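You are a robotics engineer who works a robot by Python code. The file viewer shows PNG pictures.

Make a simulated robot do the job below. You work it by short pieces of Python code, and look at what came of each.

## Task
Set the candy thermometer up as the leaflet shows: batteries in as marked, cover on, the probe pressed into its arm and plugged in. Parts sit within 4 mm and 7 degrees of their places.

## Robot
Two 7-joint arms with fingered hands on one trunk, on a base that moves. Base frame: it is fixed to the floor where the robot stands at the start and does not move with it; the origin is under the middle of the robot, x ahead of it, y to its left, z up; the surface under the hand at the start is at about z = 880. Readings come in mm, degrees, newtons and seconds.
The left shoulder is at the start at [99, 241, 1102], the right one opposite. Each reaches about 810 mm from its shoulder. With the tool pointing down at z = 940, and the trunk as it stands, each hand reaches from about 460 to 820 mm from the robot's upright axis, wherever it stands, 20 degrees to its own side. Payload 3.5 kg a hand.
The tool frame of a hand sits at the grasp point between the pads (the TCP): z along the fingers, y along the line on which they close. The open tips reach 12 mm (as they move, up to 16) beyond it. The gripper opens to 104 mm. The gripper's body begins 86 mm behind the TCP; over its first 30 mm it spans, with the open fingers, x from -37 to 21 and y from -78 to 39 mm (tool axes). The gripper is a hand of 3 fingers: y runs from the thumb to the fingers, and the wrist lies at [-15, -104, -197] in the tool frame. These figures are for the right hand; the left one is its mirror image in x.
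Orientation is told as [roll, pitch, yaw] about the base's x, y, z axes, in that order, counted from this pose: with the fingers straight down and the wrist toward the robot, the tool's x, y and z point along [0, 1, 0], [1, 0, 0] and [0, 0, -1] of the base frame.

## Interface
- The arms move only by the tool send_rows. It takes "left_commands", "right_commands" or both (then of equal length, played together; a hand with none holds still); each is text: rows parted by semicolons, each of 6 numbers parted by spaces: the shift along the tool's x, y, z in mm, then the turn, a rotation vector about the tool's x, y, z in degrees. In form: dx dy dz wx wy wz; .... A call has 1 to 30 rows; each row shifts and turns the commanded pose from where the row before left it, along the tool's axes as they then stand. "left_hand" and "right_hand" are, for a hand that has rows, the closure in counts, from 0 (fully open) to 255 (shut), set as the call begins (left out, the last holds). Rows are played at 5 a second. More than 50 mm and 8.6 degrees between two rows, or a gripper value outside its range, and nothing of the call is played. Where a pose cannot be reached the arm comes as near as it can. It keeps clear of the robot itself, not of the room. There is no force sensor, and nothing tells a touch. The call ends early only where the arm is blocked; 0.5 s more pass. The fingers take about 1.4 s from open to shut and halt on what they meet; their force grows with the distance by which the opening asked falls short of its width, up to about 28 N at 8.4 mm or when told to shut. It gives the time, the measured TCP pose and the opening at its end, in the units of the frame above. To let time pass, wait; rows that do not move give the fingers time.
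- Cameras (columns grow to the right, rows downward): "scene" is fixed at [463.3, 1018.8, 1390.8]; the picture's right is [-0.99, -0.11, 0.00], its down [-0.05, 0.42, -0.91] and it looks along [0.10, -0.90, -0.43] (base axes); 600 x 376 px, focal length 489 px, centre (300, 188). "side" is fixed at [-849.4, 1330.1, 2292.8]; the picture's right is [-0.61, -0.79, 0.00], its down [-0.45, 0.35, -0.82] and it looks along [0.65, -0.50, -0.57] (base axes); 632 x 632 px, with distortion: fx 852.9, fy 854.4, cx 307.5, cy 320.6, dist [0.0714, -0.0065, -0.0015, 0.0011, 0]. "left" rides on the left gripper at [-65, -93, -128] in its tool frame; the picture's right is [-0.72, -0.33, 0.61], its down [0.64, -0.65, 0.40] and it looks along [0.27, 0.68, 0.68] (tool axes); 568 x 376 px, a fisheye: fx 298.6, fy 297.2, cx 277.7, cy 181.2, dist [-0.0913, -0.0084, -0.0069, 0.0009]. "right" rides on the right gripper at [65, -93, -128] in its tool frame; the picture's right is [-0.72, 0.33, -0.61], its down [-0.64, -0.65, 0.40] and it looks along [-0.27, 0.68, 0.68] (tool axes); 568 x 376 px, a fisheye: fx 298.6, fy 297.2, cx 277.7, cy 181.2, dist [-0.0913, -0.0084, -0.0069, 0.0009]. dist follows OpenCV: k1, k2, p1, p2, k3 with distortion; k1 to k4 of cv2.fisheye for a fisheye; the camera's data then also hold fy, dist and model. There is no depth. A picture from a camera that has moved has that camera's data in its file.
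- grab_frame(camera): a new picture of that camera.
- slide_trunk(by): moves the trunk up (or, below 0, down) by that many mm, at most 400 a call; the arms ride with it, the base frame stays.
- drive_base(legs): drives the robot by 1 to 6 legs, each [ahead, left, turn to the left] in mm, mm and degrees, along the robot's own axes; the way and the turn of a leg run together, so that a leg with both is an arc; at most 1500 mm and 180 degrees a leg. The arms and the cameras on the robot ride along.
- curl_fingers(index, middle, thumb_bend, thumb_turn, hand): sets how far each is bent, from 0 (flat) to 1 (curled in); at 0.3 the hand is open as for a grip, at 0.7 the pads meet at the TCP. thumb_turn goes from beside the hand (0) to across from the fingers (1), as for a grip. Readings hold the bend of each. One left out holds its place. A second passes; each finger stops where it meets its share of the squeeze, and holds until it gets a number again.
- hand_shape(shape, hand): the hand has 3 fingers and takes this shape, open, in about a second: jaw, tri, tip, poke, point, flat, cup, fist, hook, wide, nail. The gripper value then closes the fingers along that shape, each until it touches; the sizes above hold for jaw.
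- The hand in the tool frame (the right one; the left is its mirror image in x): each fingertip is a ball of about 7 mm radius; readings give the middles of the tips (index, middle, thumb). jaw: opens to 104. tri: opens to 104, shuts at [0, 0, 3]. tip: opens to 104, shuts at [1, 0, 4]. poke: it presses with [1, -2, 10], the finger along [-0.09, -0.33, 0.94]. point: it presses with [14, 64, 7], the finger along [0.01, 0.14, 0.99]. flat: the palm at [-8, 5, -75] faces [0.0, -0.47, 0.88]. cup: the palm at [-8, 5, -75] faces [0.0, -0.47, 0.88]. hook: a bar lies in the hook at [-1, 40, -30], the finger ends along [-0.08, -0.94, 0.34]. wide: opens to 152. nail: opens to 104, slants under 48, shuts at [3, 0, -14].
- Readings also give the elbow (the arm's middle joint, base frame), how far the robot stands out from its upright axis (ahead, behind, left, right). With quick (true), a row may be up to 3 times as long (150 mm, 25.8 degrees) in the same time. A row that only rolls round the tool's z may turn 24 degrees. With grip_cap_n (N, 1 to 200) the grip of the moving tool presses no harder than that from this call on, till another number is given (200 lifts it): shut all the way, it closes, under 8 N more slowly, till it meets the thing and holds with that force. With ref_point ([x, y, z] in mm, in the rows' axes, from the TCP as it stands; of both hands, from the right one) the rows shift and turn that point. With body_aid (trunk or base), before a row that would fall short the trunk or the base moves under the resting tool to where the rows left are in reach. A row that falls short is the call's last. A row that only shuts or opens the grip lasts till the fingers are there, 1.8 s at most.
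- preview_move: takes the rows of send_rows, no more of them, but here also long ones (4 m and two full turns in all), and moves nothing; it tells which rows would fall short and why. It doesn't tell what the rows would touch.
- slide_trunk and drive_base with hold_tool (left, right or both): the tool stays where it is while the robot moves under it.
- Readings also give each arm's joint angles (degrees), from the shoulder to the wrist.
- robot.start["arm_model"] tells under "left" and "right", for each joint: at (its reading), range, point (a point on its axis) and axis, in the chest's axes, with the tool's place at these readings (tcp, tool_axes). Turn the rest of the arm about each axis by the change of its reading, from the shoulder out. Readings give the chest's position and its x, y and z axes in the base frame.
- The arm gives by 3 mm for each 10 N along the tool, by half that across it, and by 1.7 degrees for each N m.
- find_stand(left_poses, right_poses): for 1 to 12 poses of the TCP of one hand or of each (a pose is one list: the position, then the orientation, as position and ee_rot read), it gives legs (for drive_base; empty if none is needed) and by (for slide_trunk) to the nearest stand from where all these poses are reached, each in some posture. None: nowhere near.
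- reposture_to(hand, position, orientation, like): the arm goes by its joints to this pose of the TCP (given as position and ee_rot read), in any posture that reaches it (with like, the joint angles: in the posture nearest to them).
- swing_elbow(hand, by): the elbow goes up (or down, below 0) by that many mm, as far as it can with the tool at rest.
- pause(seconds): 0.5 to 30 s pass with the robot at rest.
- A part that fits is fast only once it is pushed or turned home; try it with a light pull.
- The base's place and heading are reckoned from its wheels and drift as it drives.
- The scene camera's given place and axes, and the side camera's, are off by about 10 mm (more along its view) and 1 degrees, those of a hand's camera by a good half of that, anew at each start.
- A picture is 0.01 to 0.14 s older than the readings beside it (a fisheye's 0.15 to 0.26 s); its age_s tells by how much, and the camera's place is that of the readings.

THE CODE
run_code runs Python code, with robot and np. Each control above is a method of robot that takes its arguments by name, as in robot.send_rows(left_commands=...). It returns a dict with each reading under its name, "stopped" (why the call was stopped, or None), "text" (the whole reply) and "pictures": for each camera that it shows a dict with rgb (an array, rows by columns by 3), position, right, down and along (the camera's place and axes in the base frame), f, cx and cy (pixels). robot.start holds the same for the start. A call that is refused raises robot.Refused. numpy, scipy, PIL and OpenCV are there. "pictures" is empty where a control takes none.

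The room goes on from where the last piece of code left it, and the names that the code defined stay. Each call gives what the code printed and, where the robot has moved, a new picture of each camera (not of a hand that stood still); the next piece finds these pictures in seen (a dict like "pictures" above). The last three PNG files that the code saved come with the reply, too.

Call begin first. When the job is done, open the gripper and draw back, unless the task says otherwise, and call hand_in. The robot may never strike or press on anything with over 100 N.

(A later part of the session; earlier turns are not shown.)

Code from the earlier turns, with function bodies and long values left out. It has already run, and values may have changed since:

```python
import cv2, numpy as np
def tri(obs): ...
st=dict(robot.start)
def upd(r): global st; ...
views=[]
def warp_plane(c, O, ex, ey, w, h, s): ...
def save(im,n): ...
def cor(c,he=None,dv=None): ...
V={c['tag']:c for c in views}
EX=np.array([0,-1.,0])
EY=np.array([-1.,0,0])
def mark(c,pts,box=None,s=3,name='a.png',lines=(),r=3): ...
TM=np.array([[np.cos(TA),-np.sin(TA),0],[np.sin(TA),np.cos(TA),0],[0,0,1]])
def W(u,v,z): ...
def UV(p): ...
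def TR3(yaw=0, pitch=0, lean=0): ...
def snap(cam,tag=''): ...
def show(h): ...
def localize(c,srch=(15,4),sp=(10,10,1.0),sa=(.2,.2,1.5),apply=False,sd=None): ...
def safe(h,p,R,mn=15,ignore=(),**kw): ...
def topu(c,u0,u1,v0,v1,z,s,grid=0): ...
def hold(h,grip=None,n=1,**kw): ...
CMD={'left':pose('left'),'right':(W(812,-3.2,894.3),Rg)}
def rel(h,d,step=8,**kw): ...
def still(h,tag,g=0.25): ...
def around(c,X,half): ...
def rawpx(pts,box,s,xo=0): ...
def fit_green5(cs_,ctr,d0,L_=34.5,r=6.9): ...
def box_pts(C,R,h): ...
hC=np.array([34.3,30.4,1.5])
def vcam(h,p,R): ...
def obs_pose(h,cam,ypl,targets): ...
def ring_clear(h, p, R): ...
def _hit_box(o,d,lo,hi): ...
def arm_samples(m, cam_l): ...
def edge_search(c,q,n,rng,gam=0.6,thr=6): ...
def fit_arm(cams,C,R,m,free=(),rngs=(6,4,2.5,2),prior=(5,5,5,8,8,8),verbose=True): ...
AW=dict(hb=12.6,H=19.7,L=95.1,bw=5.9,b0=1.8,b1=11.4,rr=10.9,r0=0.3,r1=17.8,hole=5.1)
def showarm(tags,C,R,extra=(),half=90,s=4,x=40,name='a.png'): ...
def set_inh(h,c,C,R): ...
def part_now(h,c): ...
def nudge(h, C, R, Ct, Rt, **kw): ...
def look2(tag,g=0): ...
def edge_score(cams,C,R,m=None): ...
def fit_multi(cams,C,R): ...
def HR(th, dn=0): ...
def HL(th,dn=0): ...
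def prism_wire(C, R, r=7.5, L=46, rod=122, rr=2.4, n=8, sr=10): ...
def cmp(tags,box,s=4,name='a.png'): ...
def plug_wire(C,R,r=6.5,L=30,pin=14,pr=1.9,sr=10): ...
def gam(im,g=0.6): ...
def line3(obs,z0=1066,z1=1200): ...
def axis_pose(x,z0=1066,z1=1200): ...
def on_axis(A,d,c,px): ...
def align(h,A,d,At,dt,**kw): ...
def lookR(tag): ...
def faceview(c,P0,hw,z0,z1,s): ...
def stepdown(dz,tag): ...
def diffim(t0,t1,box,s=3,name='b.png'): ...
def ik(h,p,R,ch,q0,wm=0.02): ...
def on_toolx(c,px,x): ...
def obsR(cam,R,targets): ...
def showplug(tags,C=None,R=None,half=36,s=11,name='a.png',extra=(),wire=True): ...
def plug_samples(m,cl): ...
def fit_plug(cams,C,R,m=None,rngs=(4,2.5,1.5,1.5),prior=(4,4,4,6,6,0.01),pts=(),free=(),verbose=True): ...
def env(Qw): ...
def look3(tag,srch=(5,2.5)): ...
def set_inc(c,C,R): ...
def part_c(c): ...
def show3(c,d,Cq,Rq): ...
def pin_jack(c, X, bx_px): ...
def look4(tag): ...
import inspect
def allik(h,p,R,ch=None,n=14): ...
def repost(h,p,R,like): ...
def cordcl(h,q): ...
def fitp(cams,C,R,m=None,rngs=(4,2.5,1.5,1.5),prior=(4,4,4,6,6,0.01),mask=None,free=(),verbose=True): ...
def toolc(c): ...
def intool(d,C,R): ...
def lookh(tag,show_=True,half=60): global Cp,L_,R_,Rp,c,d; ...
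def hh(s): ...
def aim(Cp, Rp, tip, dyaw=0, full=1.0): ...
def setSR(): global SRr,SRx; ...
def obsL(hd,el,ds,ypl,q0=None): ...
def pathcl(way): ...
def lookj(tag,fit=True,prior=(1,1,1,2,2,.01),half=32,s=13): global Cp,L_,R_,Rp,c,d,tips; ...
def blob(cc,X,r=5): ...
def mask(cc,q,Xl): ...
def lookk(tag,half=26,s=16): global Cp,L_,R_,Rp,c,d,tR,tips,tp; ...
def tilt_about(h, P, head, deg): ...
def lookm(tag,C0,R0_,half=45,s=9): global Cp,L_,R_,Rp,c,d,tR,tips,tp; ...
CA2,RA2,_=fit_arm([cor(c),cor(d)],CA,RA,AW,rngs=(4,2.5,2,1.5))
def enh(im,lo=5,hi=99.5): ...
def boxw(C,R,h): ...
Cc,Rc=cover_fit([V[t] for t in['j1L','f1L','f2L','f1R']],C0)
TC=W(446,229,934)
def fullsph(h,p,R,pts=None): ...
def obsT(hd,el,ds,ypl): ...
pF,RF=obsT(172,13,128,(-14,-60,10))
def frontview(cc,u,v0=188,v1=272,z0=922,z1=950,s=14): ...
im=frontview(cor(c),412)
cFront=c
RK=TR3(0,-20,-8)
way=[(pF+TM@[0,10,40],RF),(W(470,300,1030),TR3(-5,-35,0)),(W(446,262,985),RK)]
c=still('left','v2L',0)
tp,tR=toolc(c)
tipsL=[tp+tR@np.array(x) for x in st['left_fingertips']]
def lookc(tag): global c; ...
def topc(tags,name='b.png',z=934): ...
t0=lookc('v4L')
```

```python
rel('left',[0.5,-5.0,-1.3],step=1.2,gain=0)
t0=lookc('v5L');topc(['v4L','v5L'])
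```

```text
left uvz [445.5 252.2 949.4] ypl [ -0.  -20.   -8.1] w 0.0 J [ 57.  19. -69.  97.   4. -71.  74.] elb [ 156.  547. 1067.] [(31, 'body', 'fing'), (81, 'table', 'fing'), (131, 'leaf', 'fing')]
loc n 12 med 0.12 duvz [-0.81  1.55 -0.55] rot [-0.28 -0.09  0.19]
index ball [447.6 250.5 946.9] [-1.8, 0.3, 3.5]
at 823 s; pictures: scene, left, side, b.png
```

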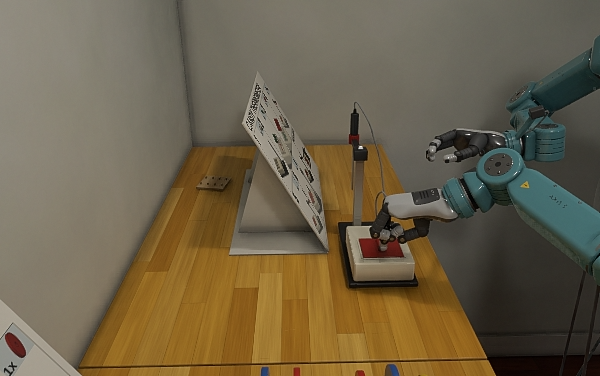

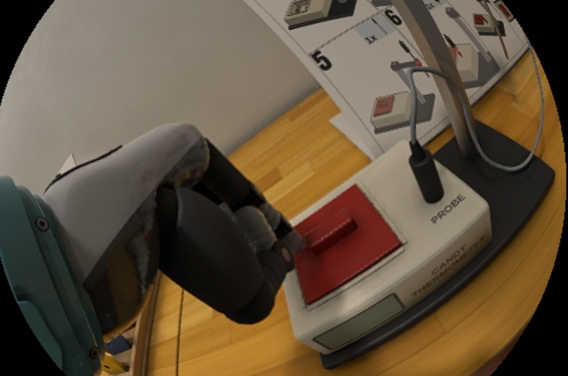

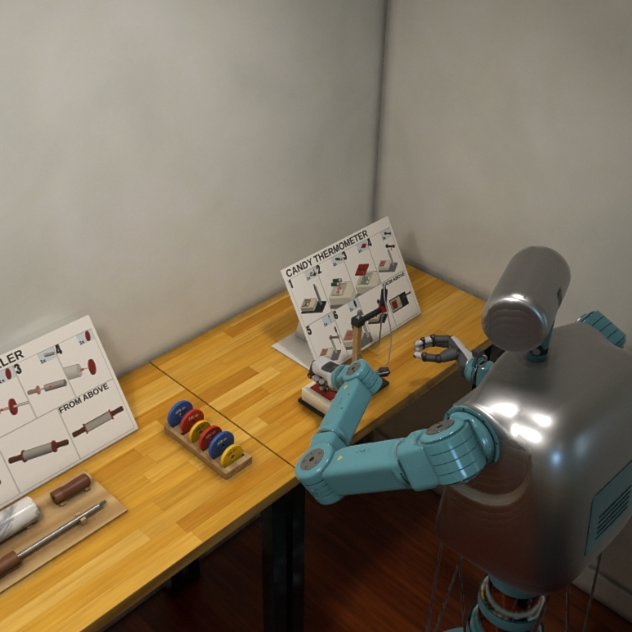

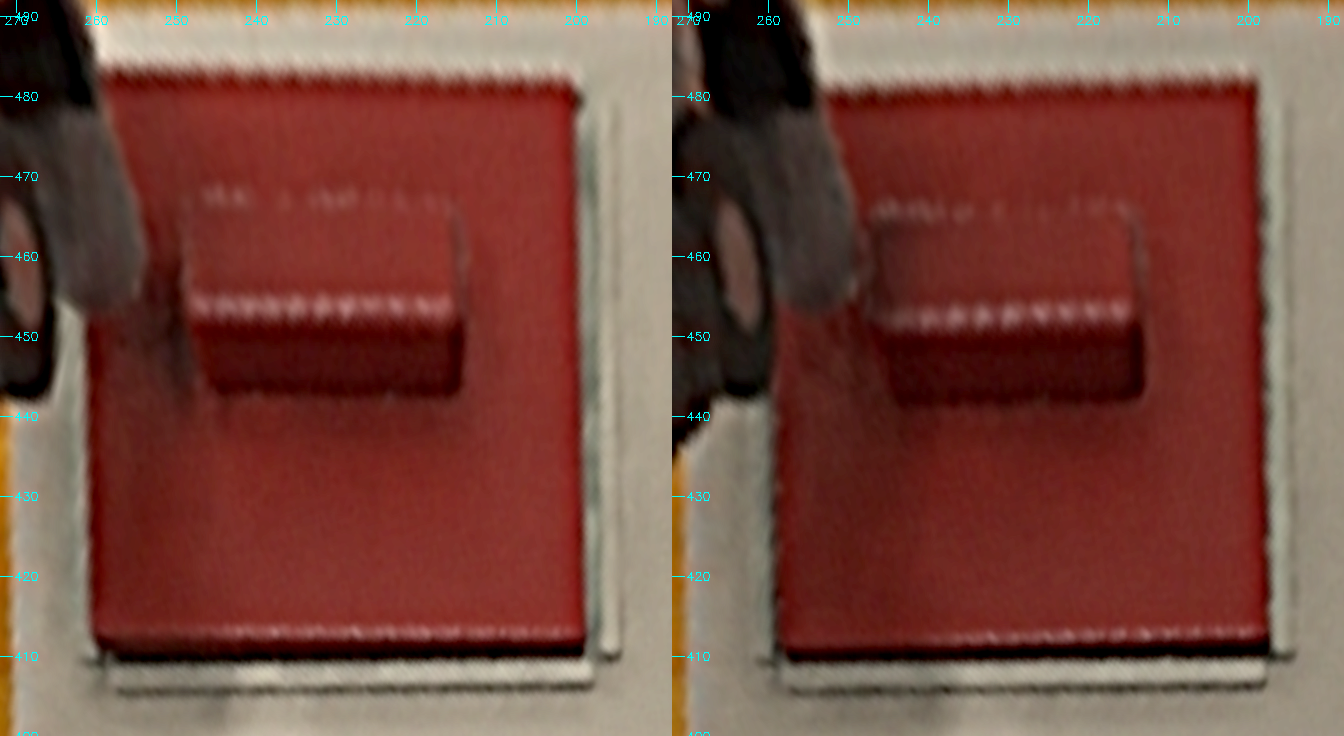

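```python
rel('left',[0,4,3],step=3,gain=0);rel('left',[0,2,25],step=10,gain=0.3)
t0=lookc('v6L');topc(['v2L','v6L'],'c.png')
def to_front(tag):
    global c
    for p,R in[(W(470,300,1030),TR3(-5,-35,0)),(pF+TM@[0,10,40],RF),(pF,RF)]:safe('left',p,R,mn=20,step=20,astep=5,quiet=True)
    c=still('left',tag,0);localize(c,srch=(8,3),sp=(4,4,1))
    save(np.vstack([gam(frontview(cor(x),412,v0=184,v1=272),0.8) for x in(cFront,c)]),'b.png')
to_front('v7L')
```

```text
left uvz [445.5 257.2 952.6] ypl [ -0.  -20.   -8.1] w 0.0 J [ 57.  20. -69.  97.   4. -71.  74.] elb [ 154.  547. 1068.] [(34, 'body', 'fing'), (84, 'table', 'fing'), (135, 'leaf', 'fing')]
left uvz [445.3 259.1 978.1] ypl [ -0.  -19.9  -8. ] w 0.0 J [ 59.  20. -67. 100.   7. -74.  72.] elb [ 159.  547. 1078.] [(59, 'body', 'fing'), (109, 'table', 'fing'), (139, 'beam', 'fing')]
loc n 17 med 0.13 duvz [-0.67  0.53 -0.61] rot [-0.09 -0.11  0.16]
index ball [447.7 256.6 974.2] [-1.8, 0.3, 3.5]
loc n 19 med 0.11 duvz [ 0.56  2.19 -0.12] rot [-0.03 -0.03 -0.07]
at 831 s; pictures: scene, left, side, c.png, b.png
```

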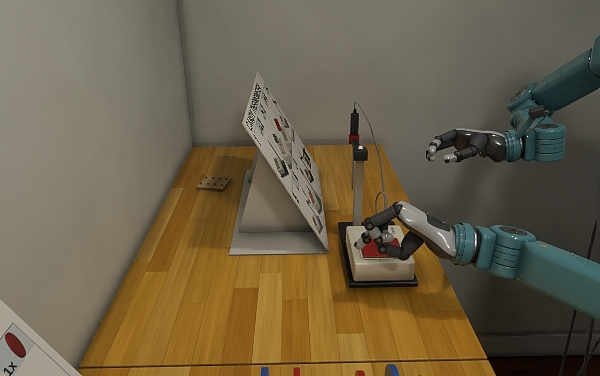

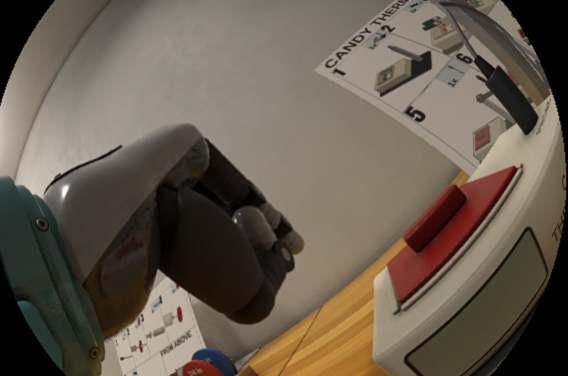

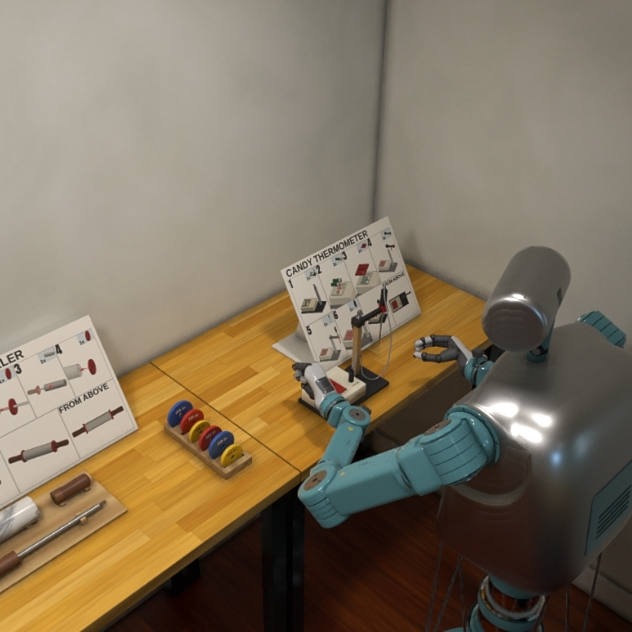

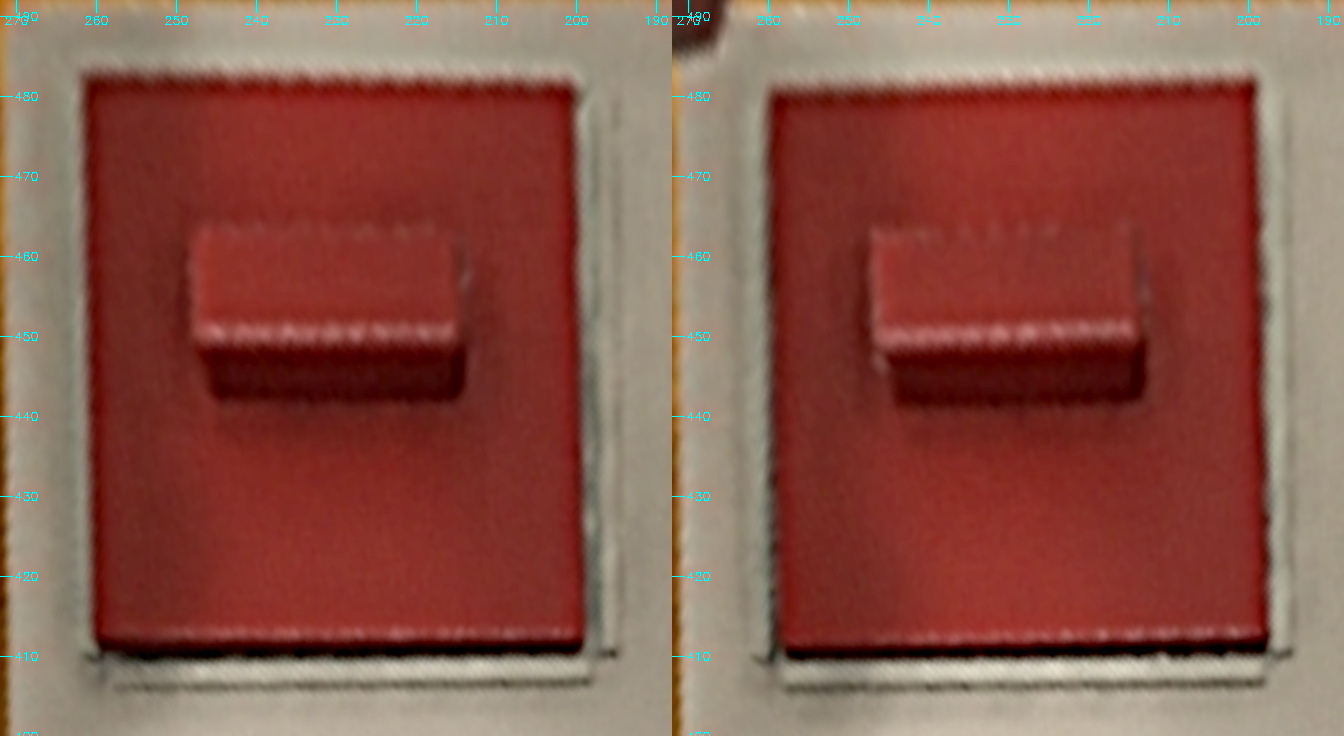

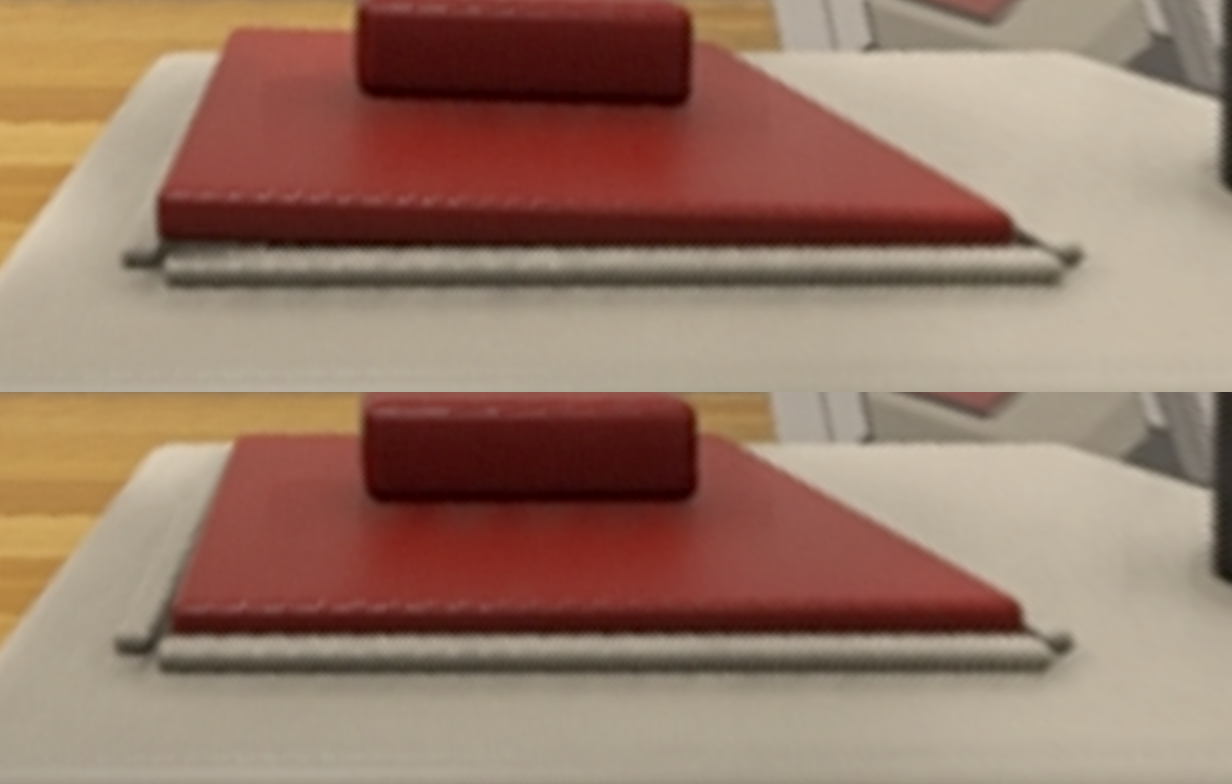

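```python
cFront2=c
for p,R in[(pF+TM@[0,10,40],RF),(W(470,300,1030),TR3(-5,-35,0)),(W(444,230,985),RK)]:safe('left',p,R,mn=20,step=20,astep=5,quiet=True)
t0=lookc('v8L')
rel('left',UV(W(446.8,228.6,957)-t0),step=8,gain=0);t0=lookc('v9L')
rel('left',UV(W(446.8,228.6,951.5)-t0),step=2,gain=0);t0=lookc('v10L')
rel('left',[0,0,-2.5],step=1,gain=0);t0=lookc('v11L')
rel('left',[0,0,-2.5],step=1,gain=0);t0=lookc('v12L')
b=around(cor(c),TC,80);save(np.hstack([gam(mark(cor(V[t]),[],b,4,None)) for t in('v10L','v12L')]),'a.png')
```

```text
loc n 21 med 0.16 duvz [-0.83  0.29 -0.35] rot [-0.09 -0.06  0.22]
index ball [446.6 228.3 982.7] [-1.8, 0.3, 3.5]
left uvz [443.9 231.9 959.8] ypl [ -0.1 -20.1  -7.6] w 0.0 J [ 58.  15. -68.  95.   3. -73.  73.] elb [ 159.  521. 1067.] [(42, 'body', 'fing'), (92, 'table', 'fing'), (113, 'beam', 'palm')]
loc n 16 med 0.11 duvz [ 0.1   0.62 -0.36] rot [-0.12 -0.06  0.15]
index ball [446.7 229.7 957.3] [-1.8, 0.3, 3.5]
left uvz [445.1 230.3 954. ] ypl [ -0.  -20.1  -7.7] w 0.0 J [ 57.  15. -68.  94.   2. -72.  73.] elb [ 159.  524. 1067.] [(35, 'body', 'fing'), (85, 'table', 'fing'), (113, 'beam', 'palm')]
loc n 14 med 0.10 duvz [-0.65  0.85 -0.41] rot [-0.06 -0.03  0.25]
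index ball [447.  229.  951.2] [-1.8, 0.3, 3.5]
left uvz [444.5 229.7 953. ] ypl [ -0.  -20.2  -7.8] w 0.0 J [ 57.  15. -69.  94.   2. -72.  74.] elb [ 157.  521. 1063.] [(34, 'body', 'fing'), (84, 'table', 'fing'), (112, 'beam', 'palm')]
loc n 14 med 0.14 duvz [ 0.25  0.82 -0.17] rot [-0.17 -0.    0.17]
index ball [447.1 227.6 950. ] [-1.8, 0.3, 3.5]
  off by [-0.1  0.3  4.8]
left uvz [444.3 229.6 953.2] ypl [ -0.  -20.5  -7.9] w 0.0 J [ 57.  15. -69.  94.   2. -72.  74.] elb [ 157.  521. 1063.] [(33, 'body', 'fing'), (83, 'table', 'fing'), (111, 'beam', 'palm')]
loc n 14 med 0.15 duvz [-0.49  2.1  -0.38] rot [-0.05 -0.01  0.23]
index ball [447.6 227.9 949.9] [-2.8, 2.5, 2.6]
at 841 s; pictures: scene, left, side, a.png
```

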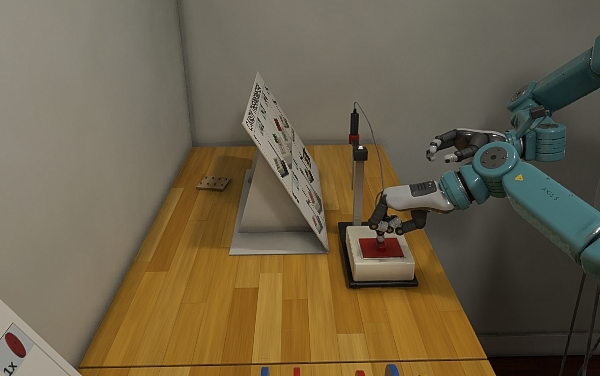

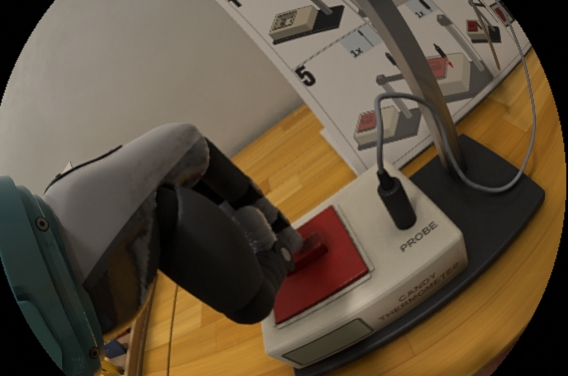

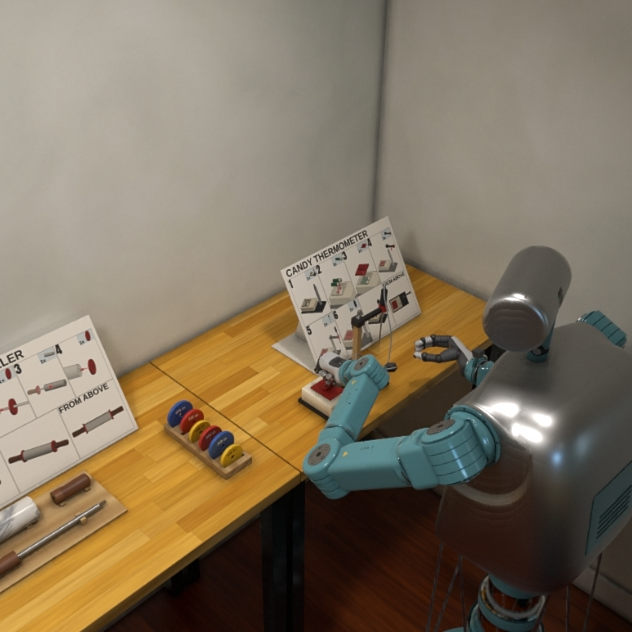

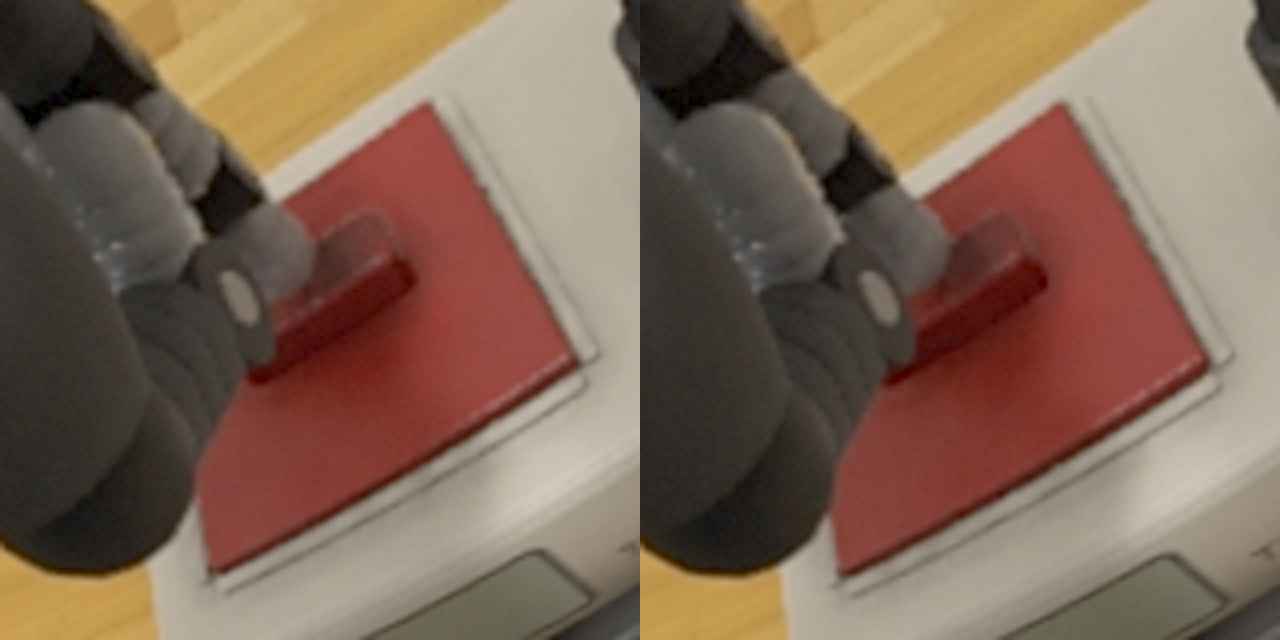

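```python
rel('left',[0,0,8],step=2,gain=0);rel('left',[0,5,25],step=10,gain=0.3)
to_front('v13L')
save(np.vstack([gam(frontview(cor(x),412,v0=150,v1=272,z0=922,z1=950,s=11),0.8) for x in(cFront2,c)]),'b.png')
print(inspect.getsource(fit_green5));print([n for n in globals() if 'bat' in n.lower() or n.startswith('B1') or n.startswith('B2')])
ims=[]
for i in(124,126):
    cc=cor(views[i]);ims.append(gam(mark(cc,[],around(cc,W(446,229,922),60),7,None),0.8))
save(np.hstack(ims),'a.png')
```

```text
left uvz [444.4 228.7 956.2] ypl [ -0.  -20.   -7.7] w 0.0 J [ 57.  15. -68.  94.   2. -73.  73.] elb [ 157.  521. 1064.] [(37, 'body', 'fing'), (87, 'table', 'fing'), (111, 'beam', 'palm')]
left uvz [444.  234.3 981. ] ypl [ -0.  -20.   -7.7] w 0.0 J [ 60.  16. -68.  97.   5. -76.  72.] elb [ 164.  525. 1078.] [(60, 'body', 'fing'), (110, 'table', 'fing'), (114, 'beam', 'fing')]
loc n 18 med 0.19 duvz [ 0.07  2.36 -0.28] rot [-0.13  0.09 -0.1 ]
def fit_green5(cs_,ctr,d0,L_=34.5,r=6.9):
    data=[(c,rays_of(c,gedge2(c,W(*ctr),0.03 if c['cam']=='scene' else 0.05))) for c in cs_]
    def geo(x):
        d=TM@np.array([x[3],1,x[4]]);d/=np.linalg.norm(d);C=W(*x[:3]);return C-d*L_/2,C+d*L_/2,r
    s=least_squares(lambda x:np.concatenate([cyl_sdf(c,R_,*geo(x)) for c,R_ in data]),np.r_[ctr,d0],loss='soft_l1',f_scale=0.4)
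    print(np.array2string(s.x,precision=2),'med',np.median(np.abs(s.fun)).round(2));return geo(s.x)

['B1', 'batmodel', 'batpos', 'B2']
at 850 s; pictures: scene, left, side, b.png, a.png
```

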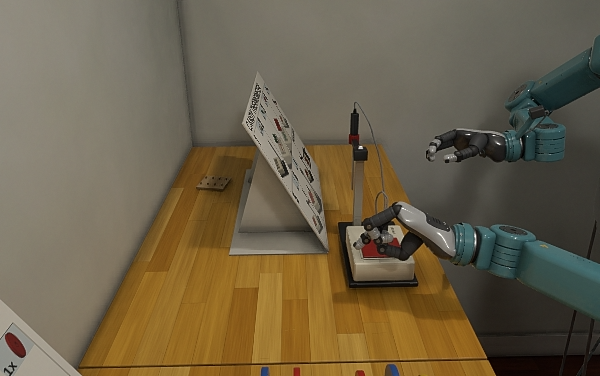

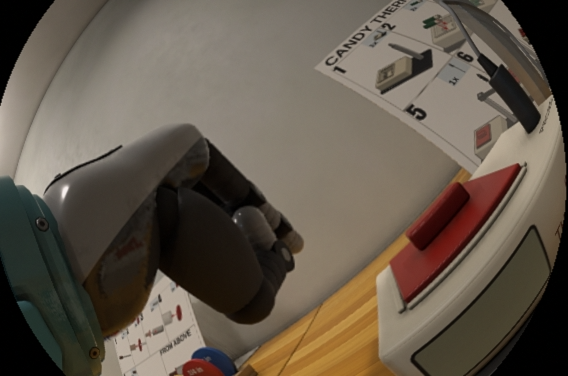

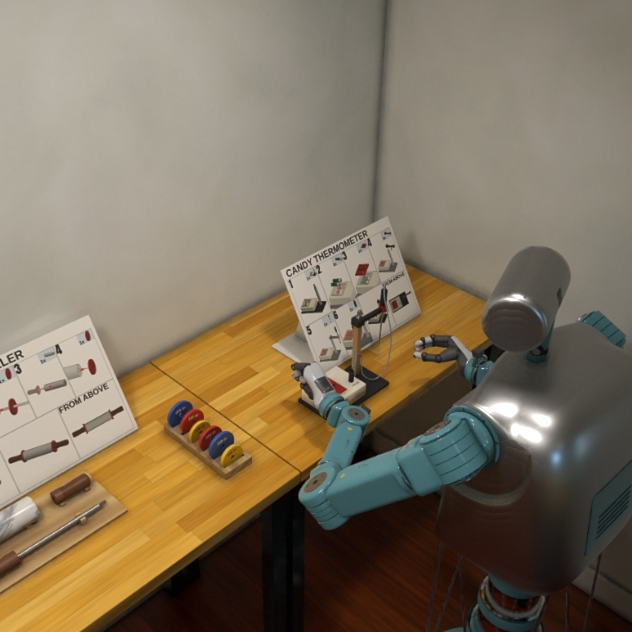

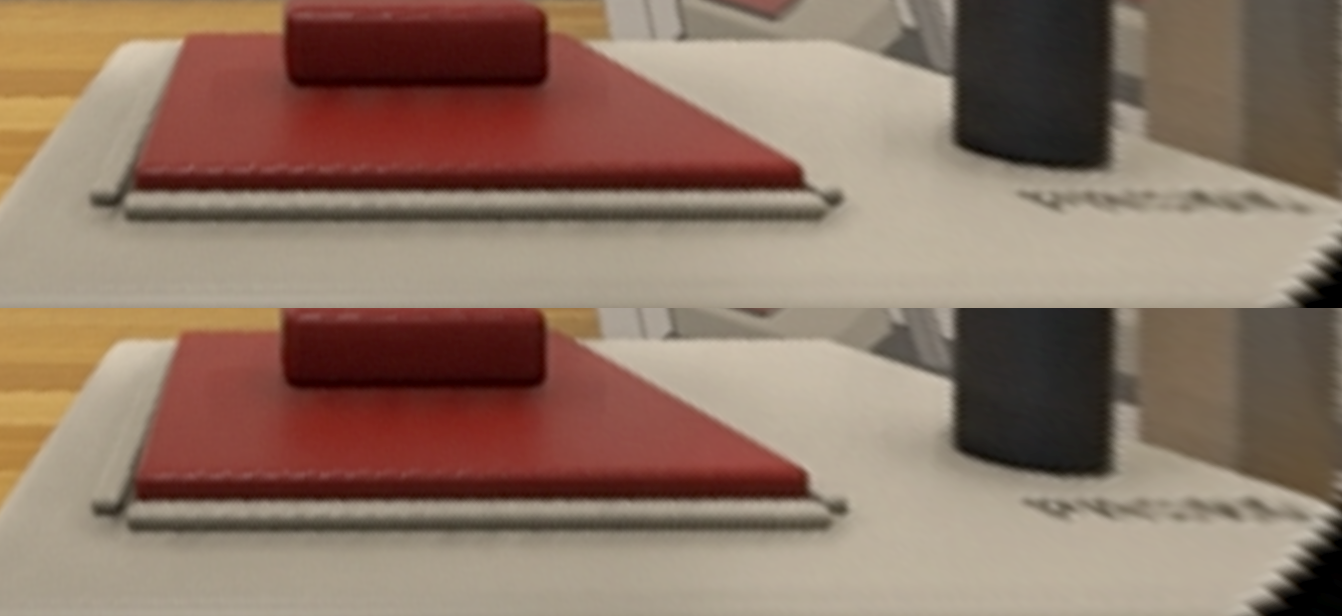

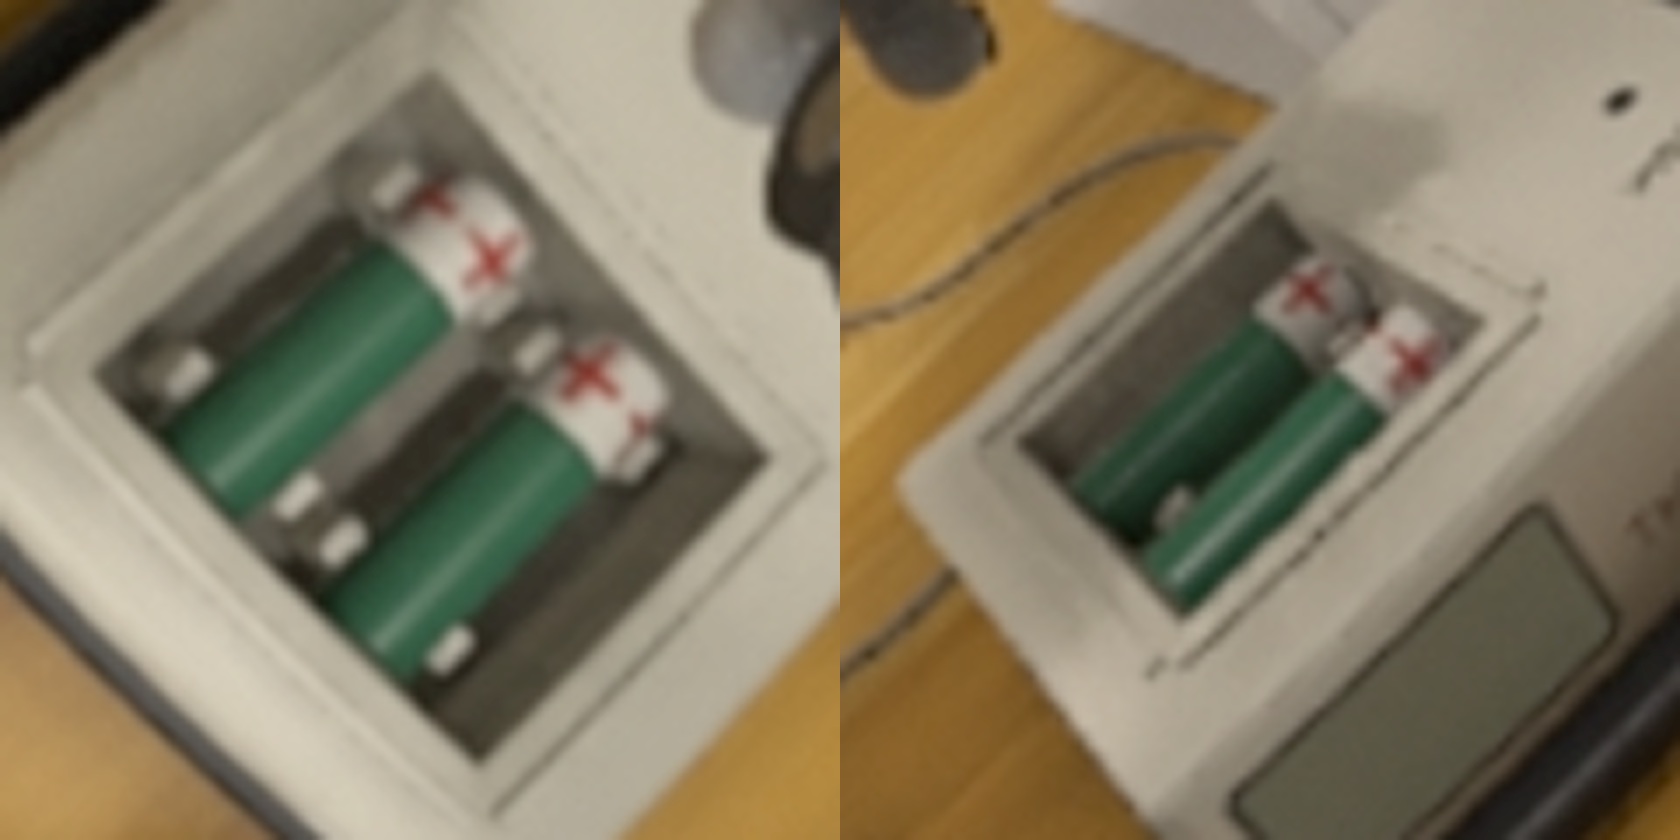

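```python
for p,R in[(pF+TM@[0,10,40],RF),(W(480,340,1060),TR3(-14,-45,5)),(W(420,390,1110),TR3(-15,-25,-10))]:safe('left',p,R,mn=20,step=20,astep=5,quiet=True)
upd(robot.hand_shape(shape='jaw',hand='left'))
hold('left',0,1,grip_cap_n=200);hold('right',0,1)
upd(robot.pause(seconds=2));show('left');show('right')
cs=snap('scene','endS');c=snap('left','endL');d=snap('right','endR')
localize(c,srch=(8,3),sp=(4,4,1));localize(d,srch=(8,3),sp=(4,4,1))
CA3,RA3,_=fit_arm([cor(c),cor(d)],CA2,RA2,AW,rngs=(3,2,1.5))
a=gam(cv2.resize(c['rgb'][0:330,380:568],None,fx=3,fy=3,interpolation=cv2.INTER_CUBIC));b=gam(cv2.resize(d['rgb'][46:376,100:330],None,fx=3,fy=3,interpolation=cv2.INTER_CUBIC))
save(np.hstack([a,b]),'a.png')
```

```text
left w 99.2 [[-6.2, 58.0, 3.1], [10.9, 59.0, 4.7], [-0.1, -60.5, 1.0]]
right w 101.1 [[5.5, 56.9, 3.7], [-11.0, 58.7, 3.7], [0.2, -60.2, 2.0]]
left uvz [ 419.3  389.9 1108.4] ypl [-15.1 -24.9 -10. ] w 100.4 J [ 76.  56. -67. 119.  42. -52.  58.] elb [ 101.  705. 1187.] [(229, 'body', 'fing'), (234, 'table', 'fing'), (285, 'beam', 'fing')]
right uvz [ 306.6   58.9 1038.8] ypl [-55.1  -0.7  80.9] w 101.1 J [ 28.  53. -69. 139. 136.  79. -11.] elb [  -1. -237. 1060.] [(151, 'beam', 'fing'), (151, 'table', 'fing'), (153, 'rwall', 'elbow')]
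loc n 37 med 0.09 duvz [-0.81  2.05  0.08] rot [ 0.02 -0.08  0.14]
loc n 33 med 0.11 duvz [ 1.87  1.42 -0.  ] rot [-0.07 -0.    0.24]
arm [ 471.66   99.76 1051.6 ] rpy [ -4.93   2.39 -89.04] n [146, 174] inl 0.53 {}
at 859 s; pictures: scene, right, left, side, a.png
```

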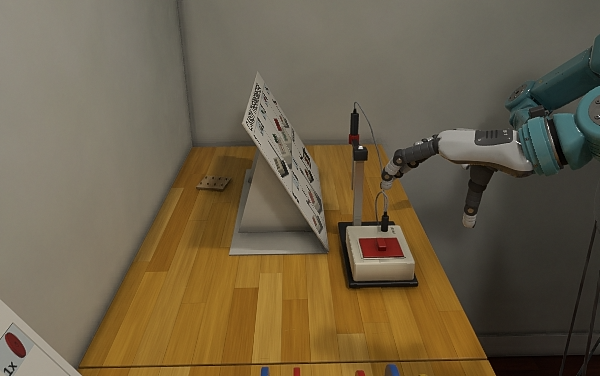

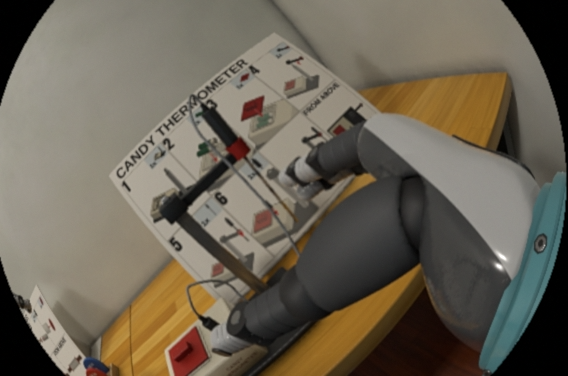

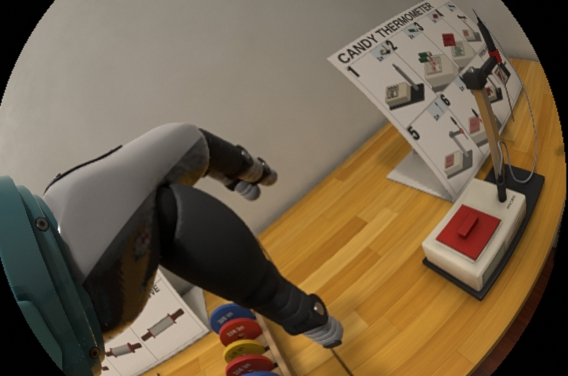

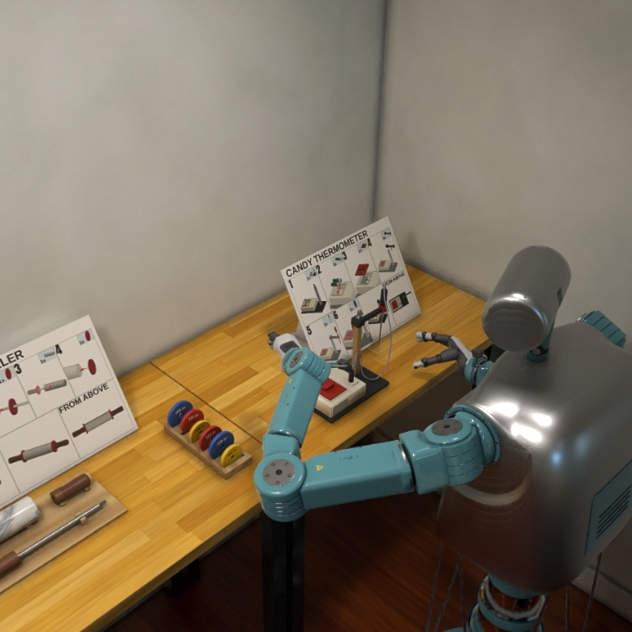

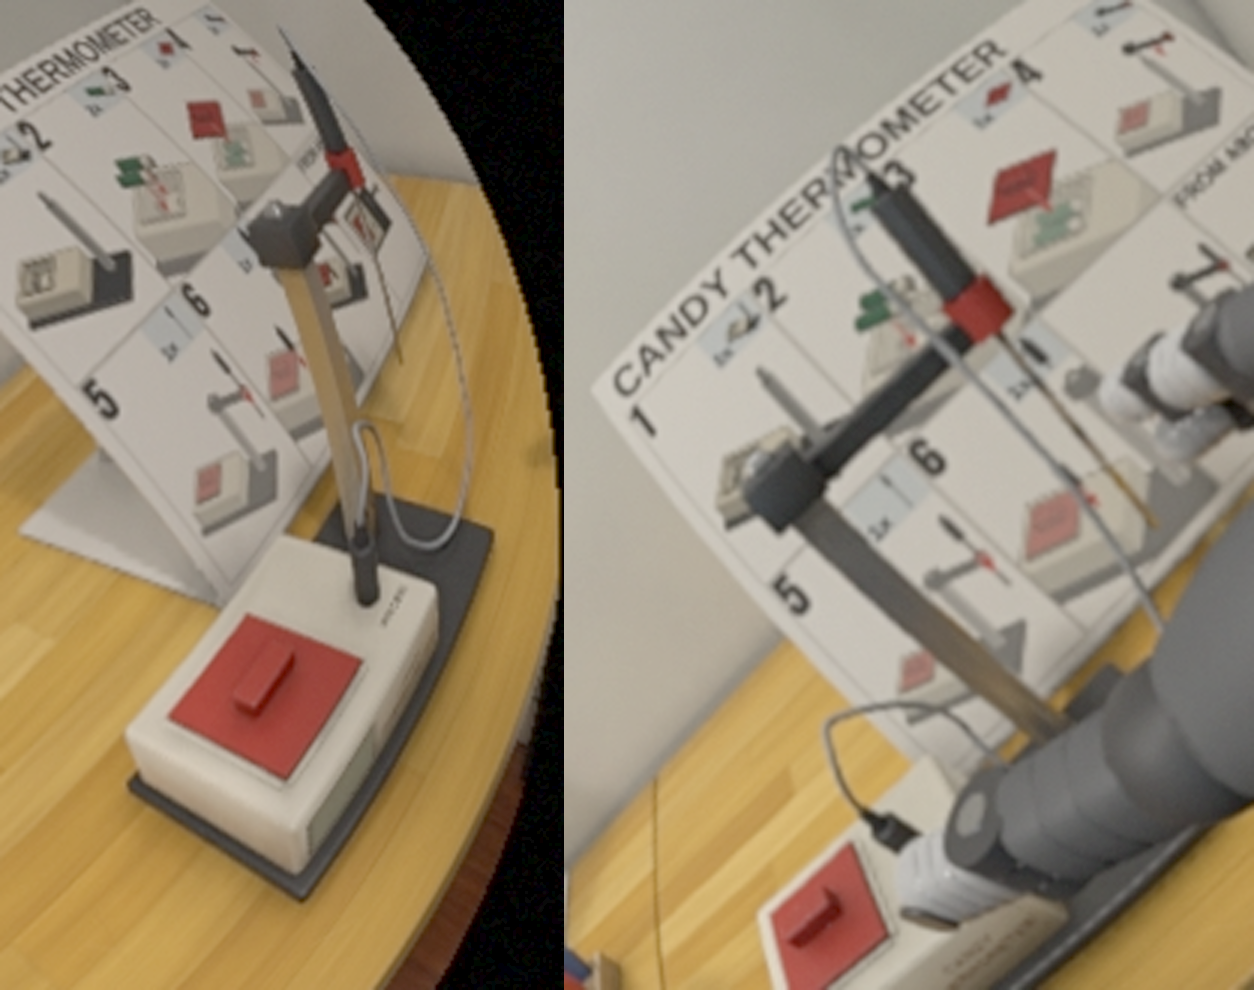

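```python
A_,B_=cor(c),cor(d)
P=[]
for pa,pb in(((297,66),(872,177)),((401,363),(1155,525))):
    X,e=tri([(A_,rawpx([pa],(380,0),3)[0]),(B_,rawpx([pb],(100,46),3,690-126)[0])]);print(UV(X),np.round(e,2));P.append(UV(X))
v=P[0]-P[1];print('probe tilt u,v',np.degrees(v[:2]/v[2]).round(1),'len',np.linalg.norm(v).round(1))
cmp(['s_p0','endS'],(335,95,385,200),8,'a.png')
showarm(['endL','endR'],CA2,RA2,half=60,s=6,name='b.png')
```

```text
[ 475.4    2.5 1115.9] [2.1 2.9]
[473.3   8.3 943.1] [0.1 0.1]
probe tilt u,v [ 0.7 -1.9] len 173.0
at 859 s; pictures: a.png, b.png
```

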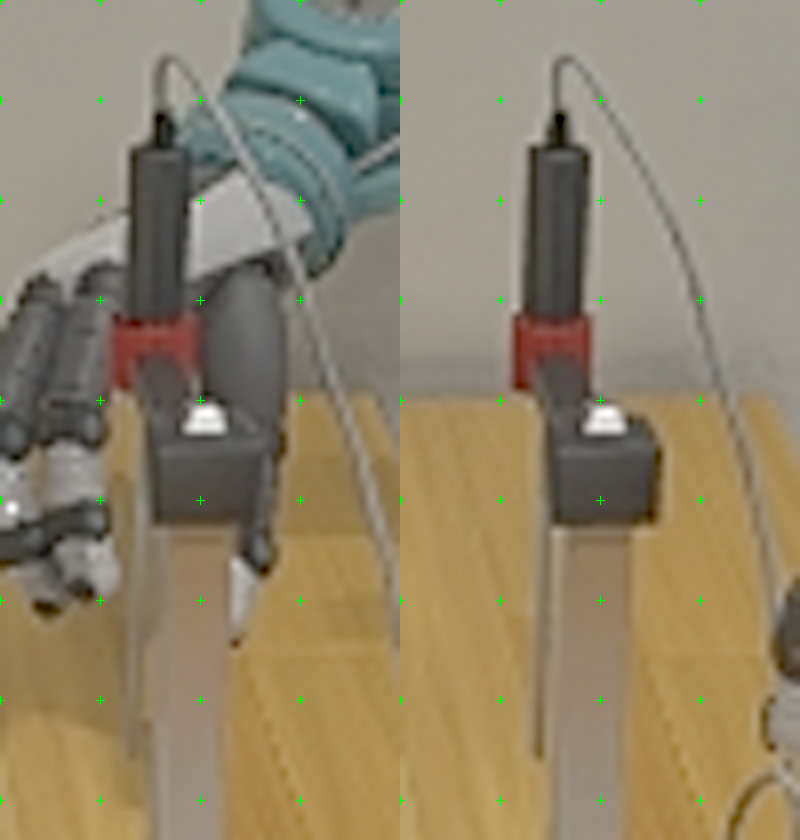

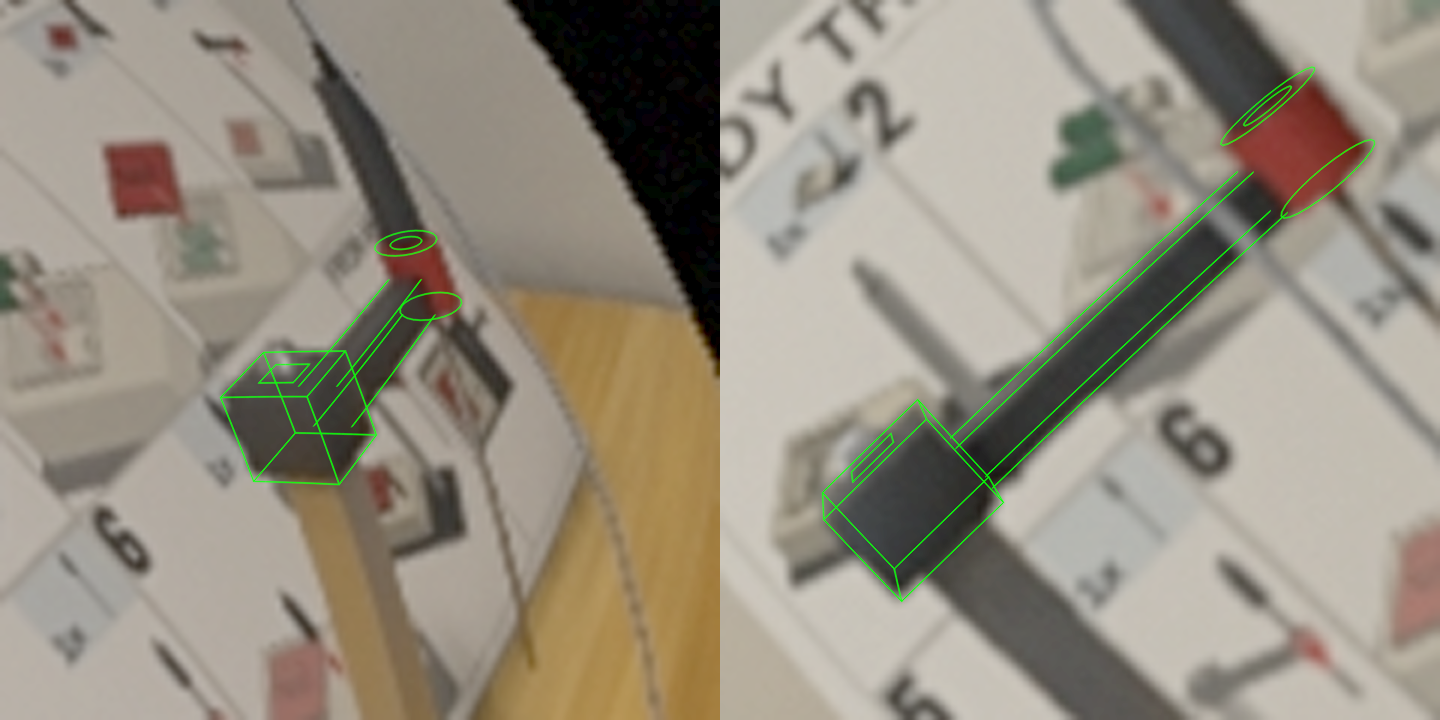

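Request:
hand_in()

```text
Handed in.
```

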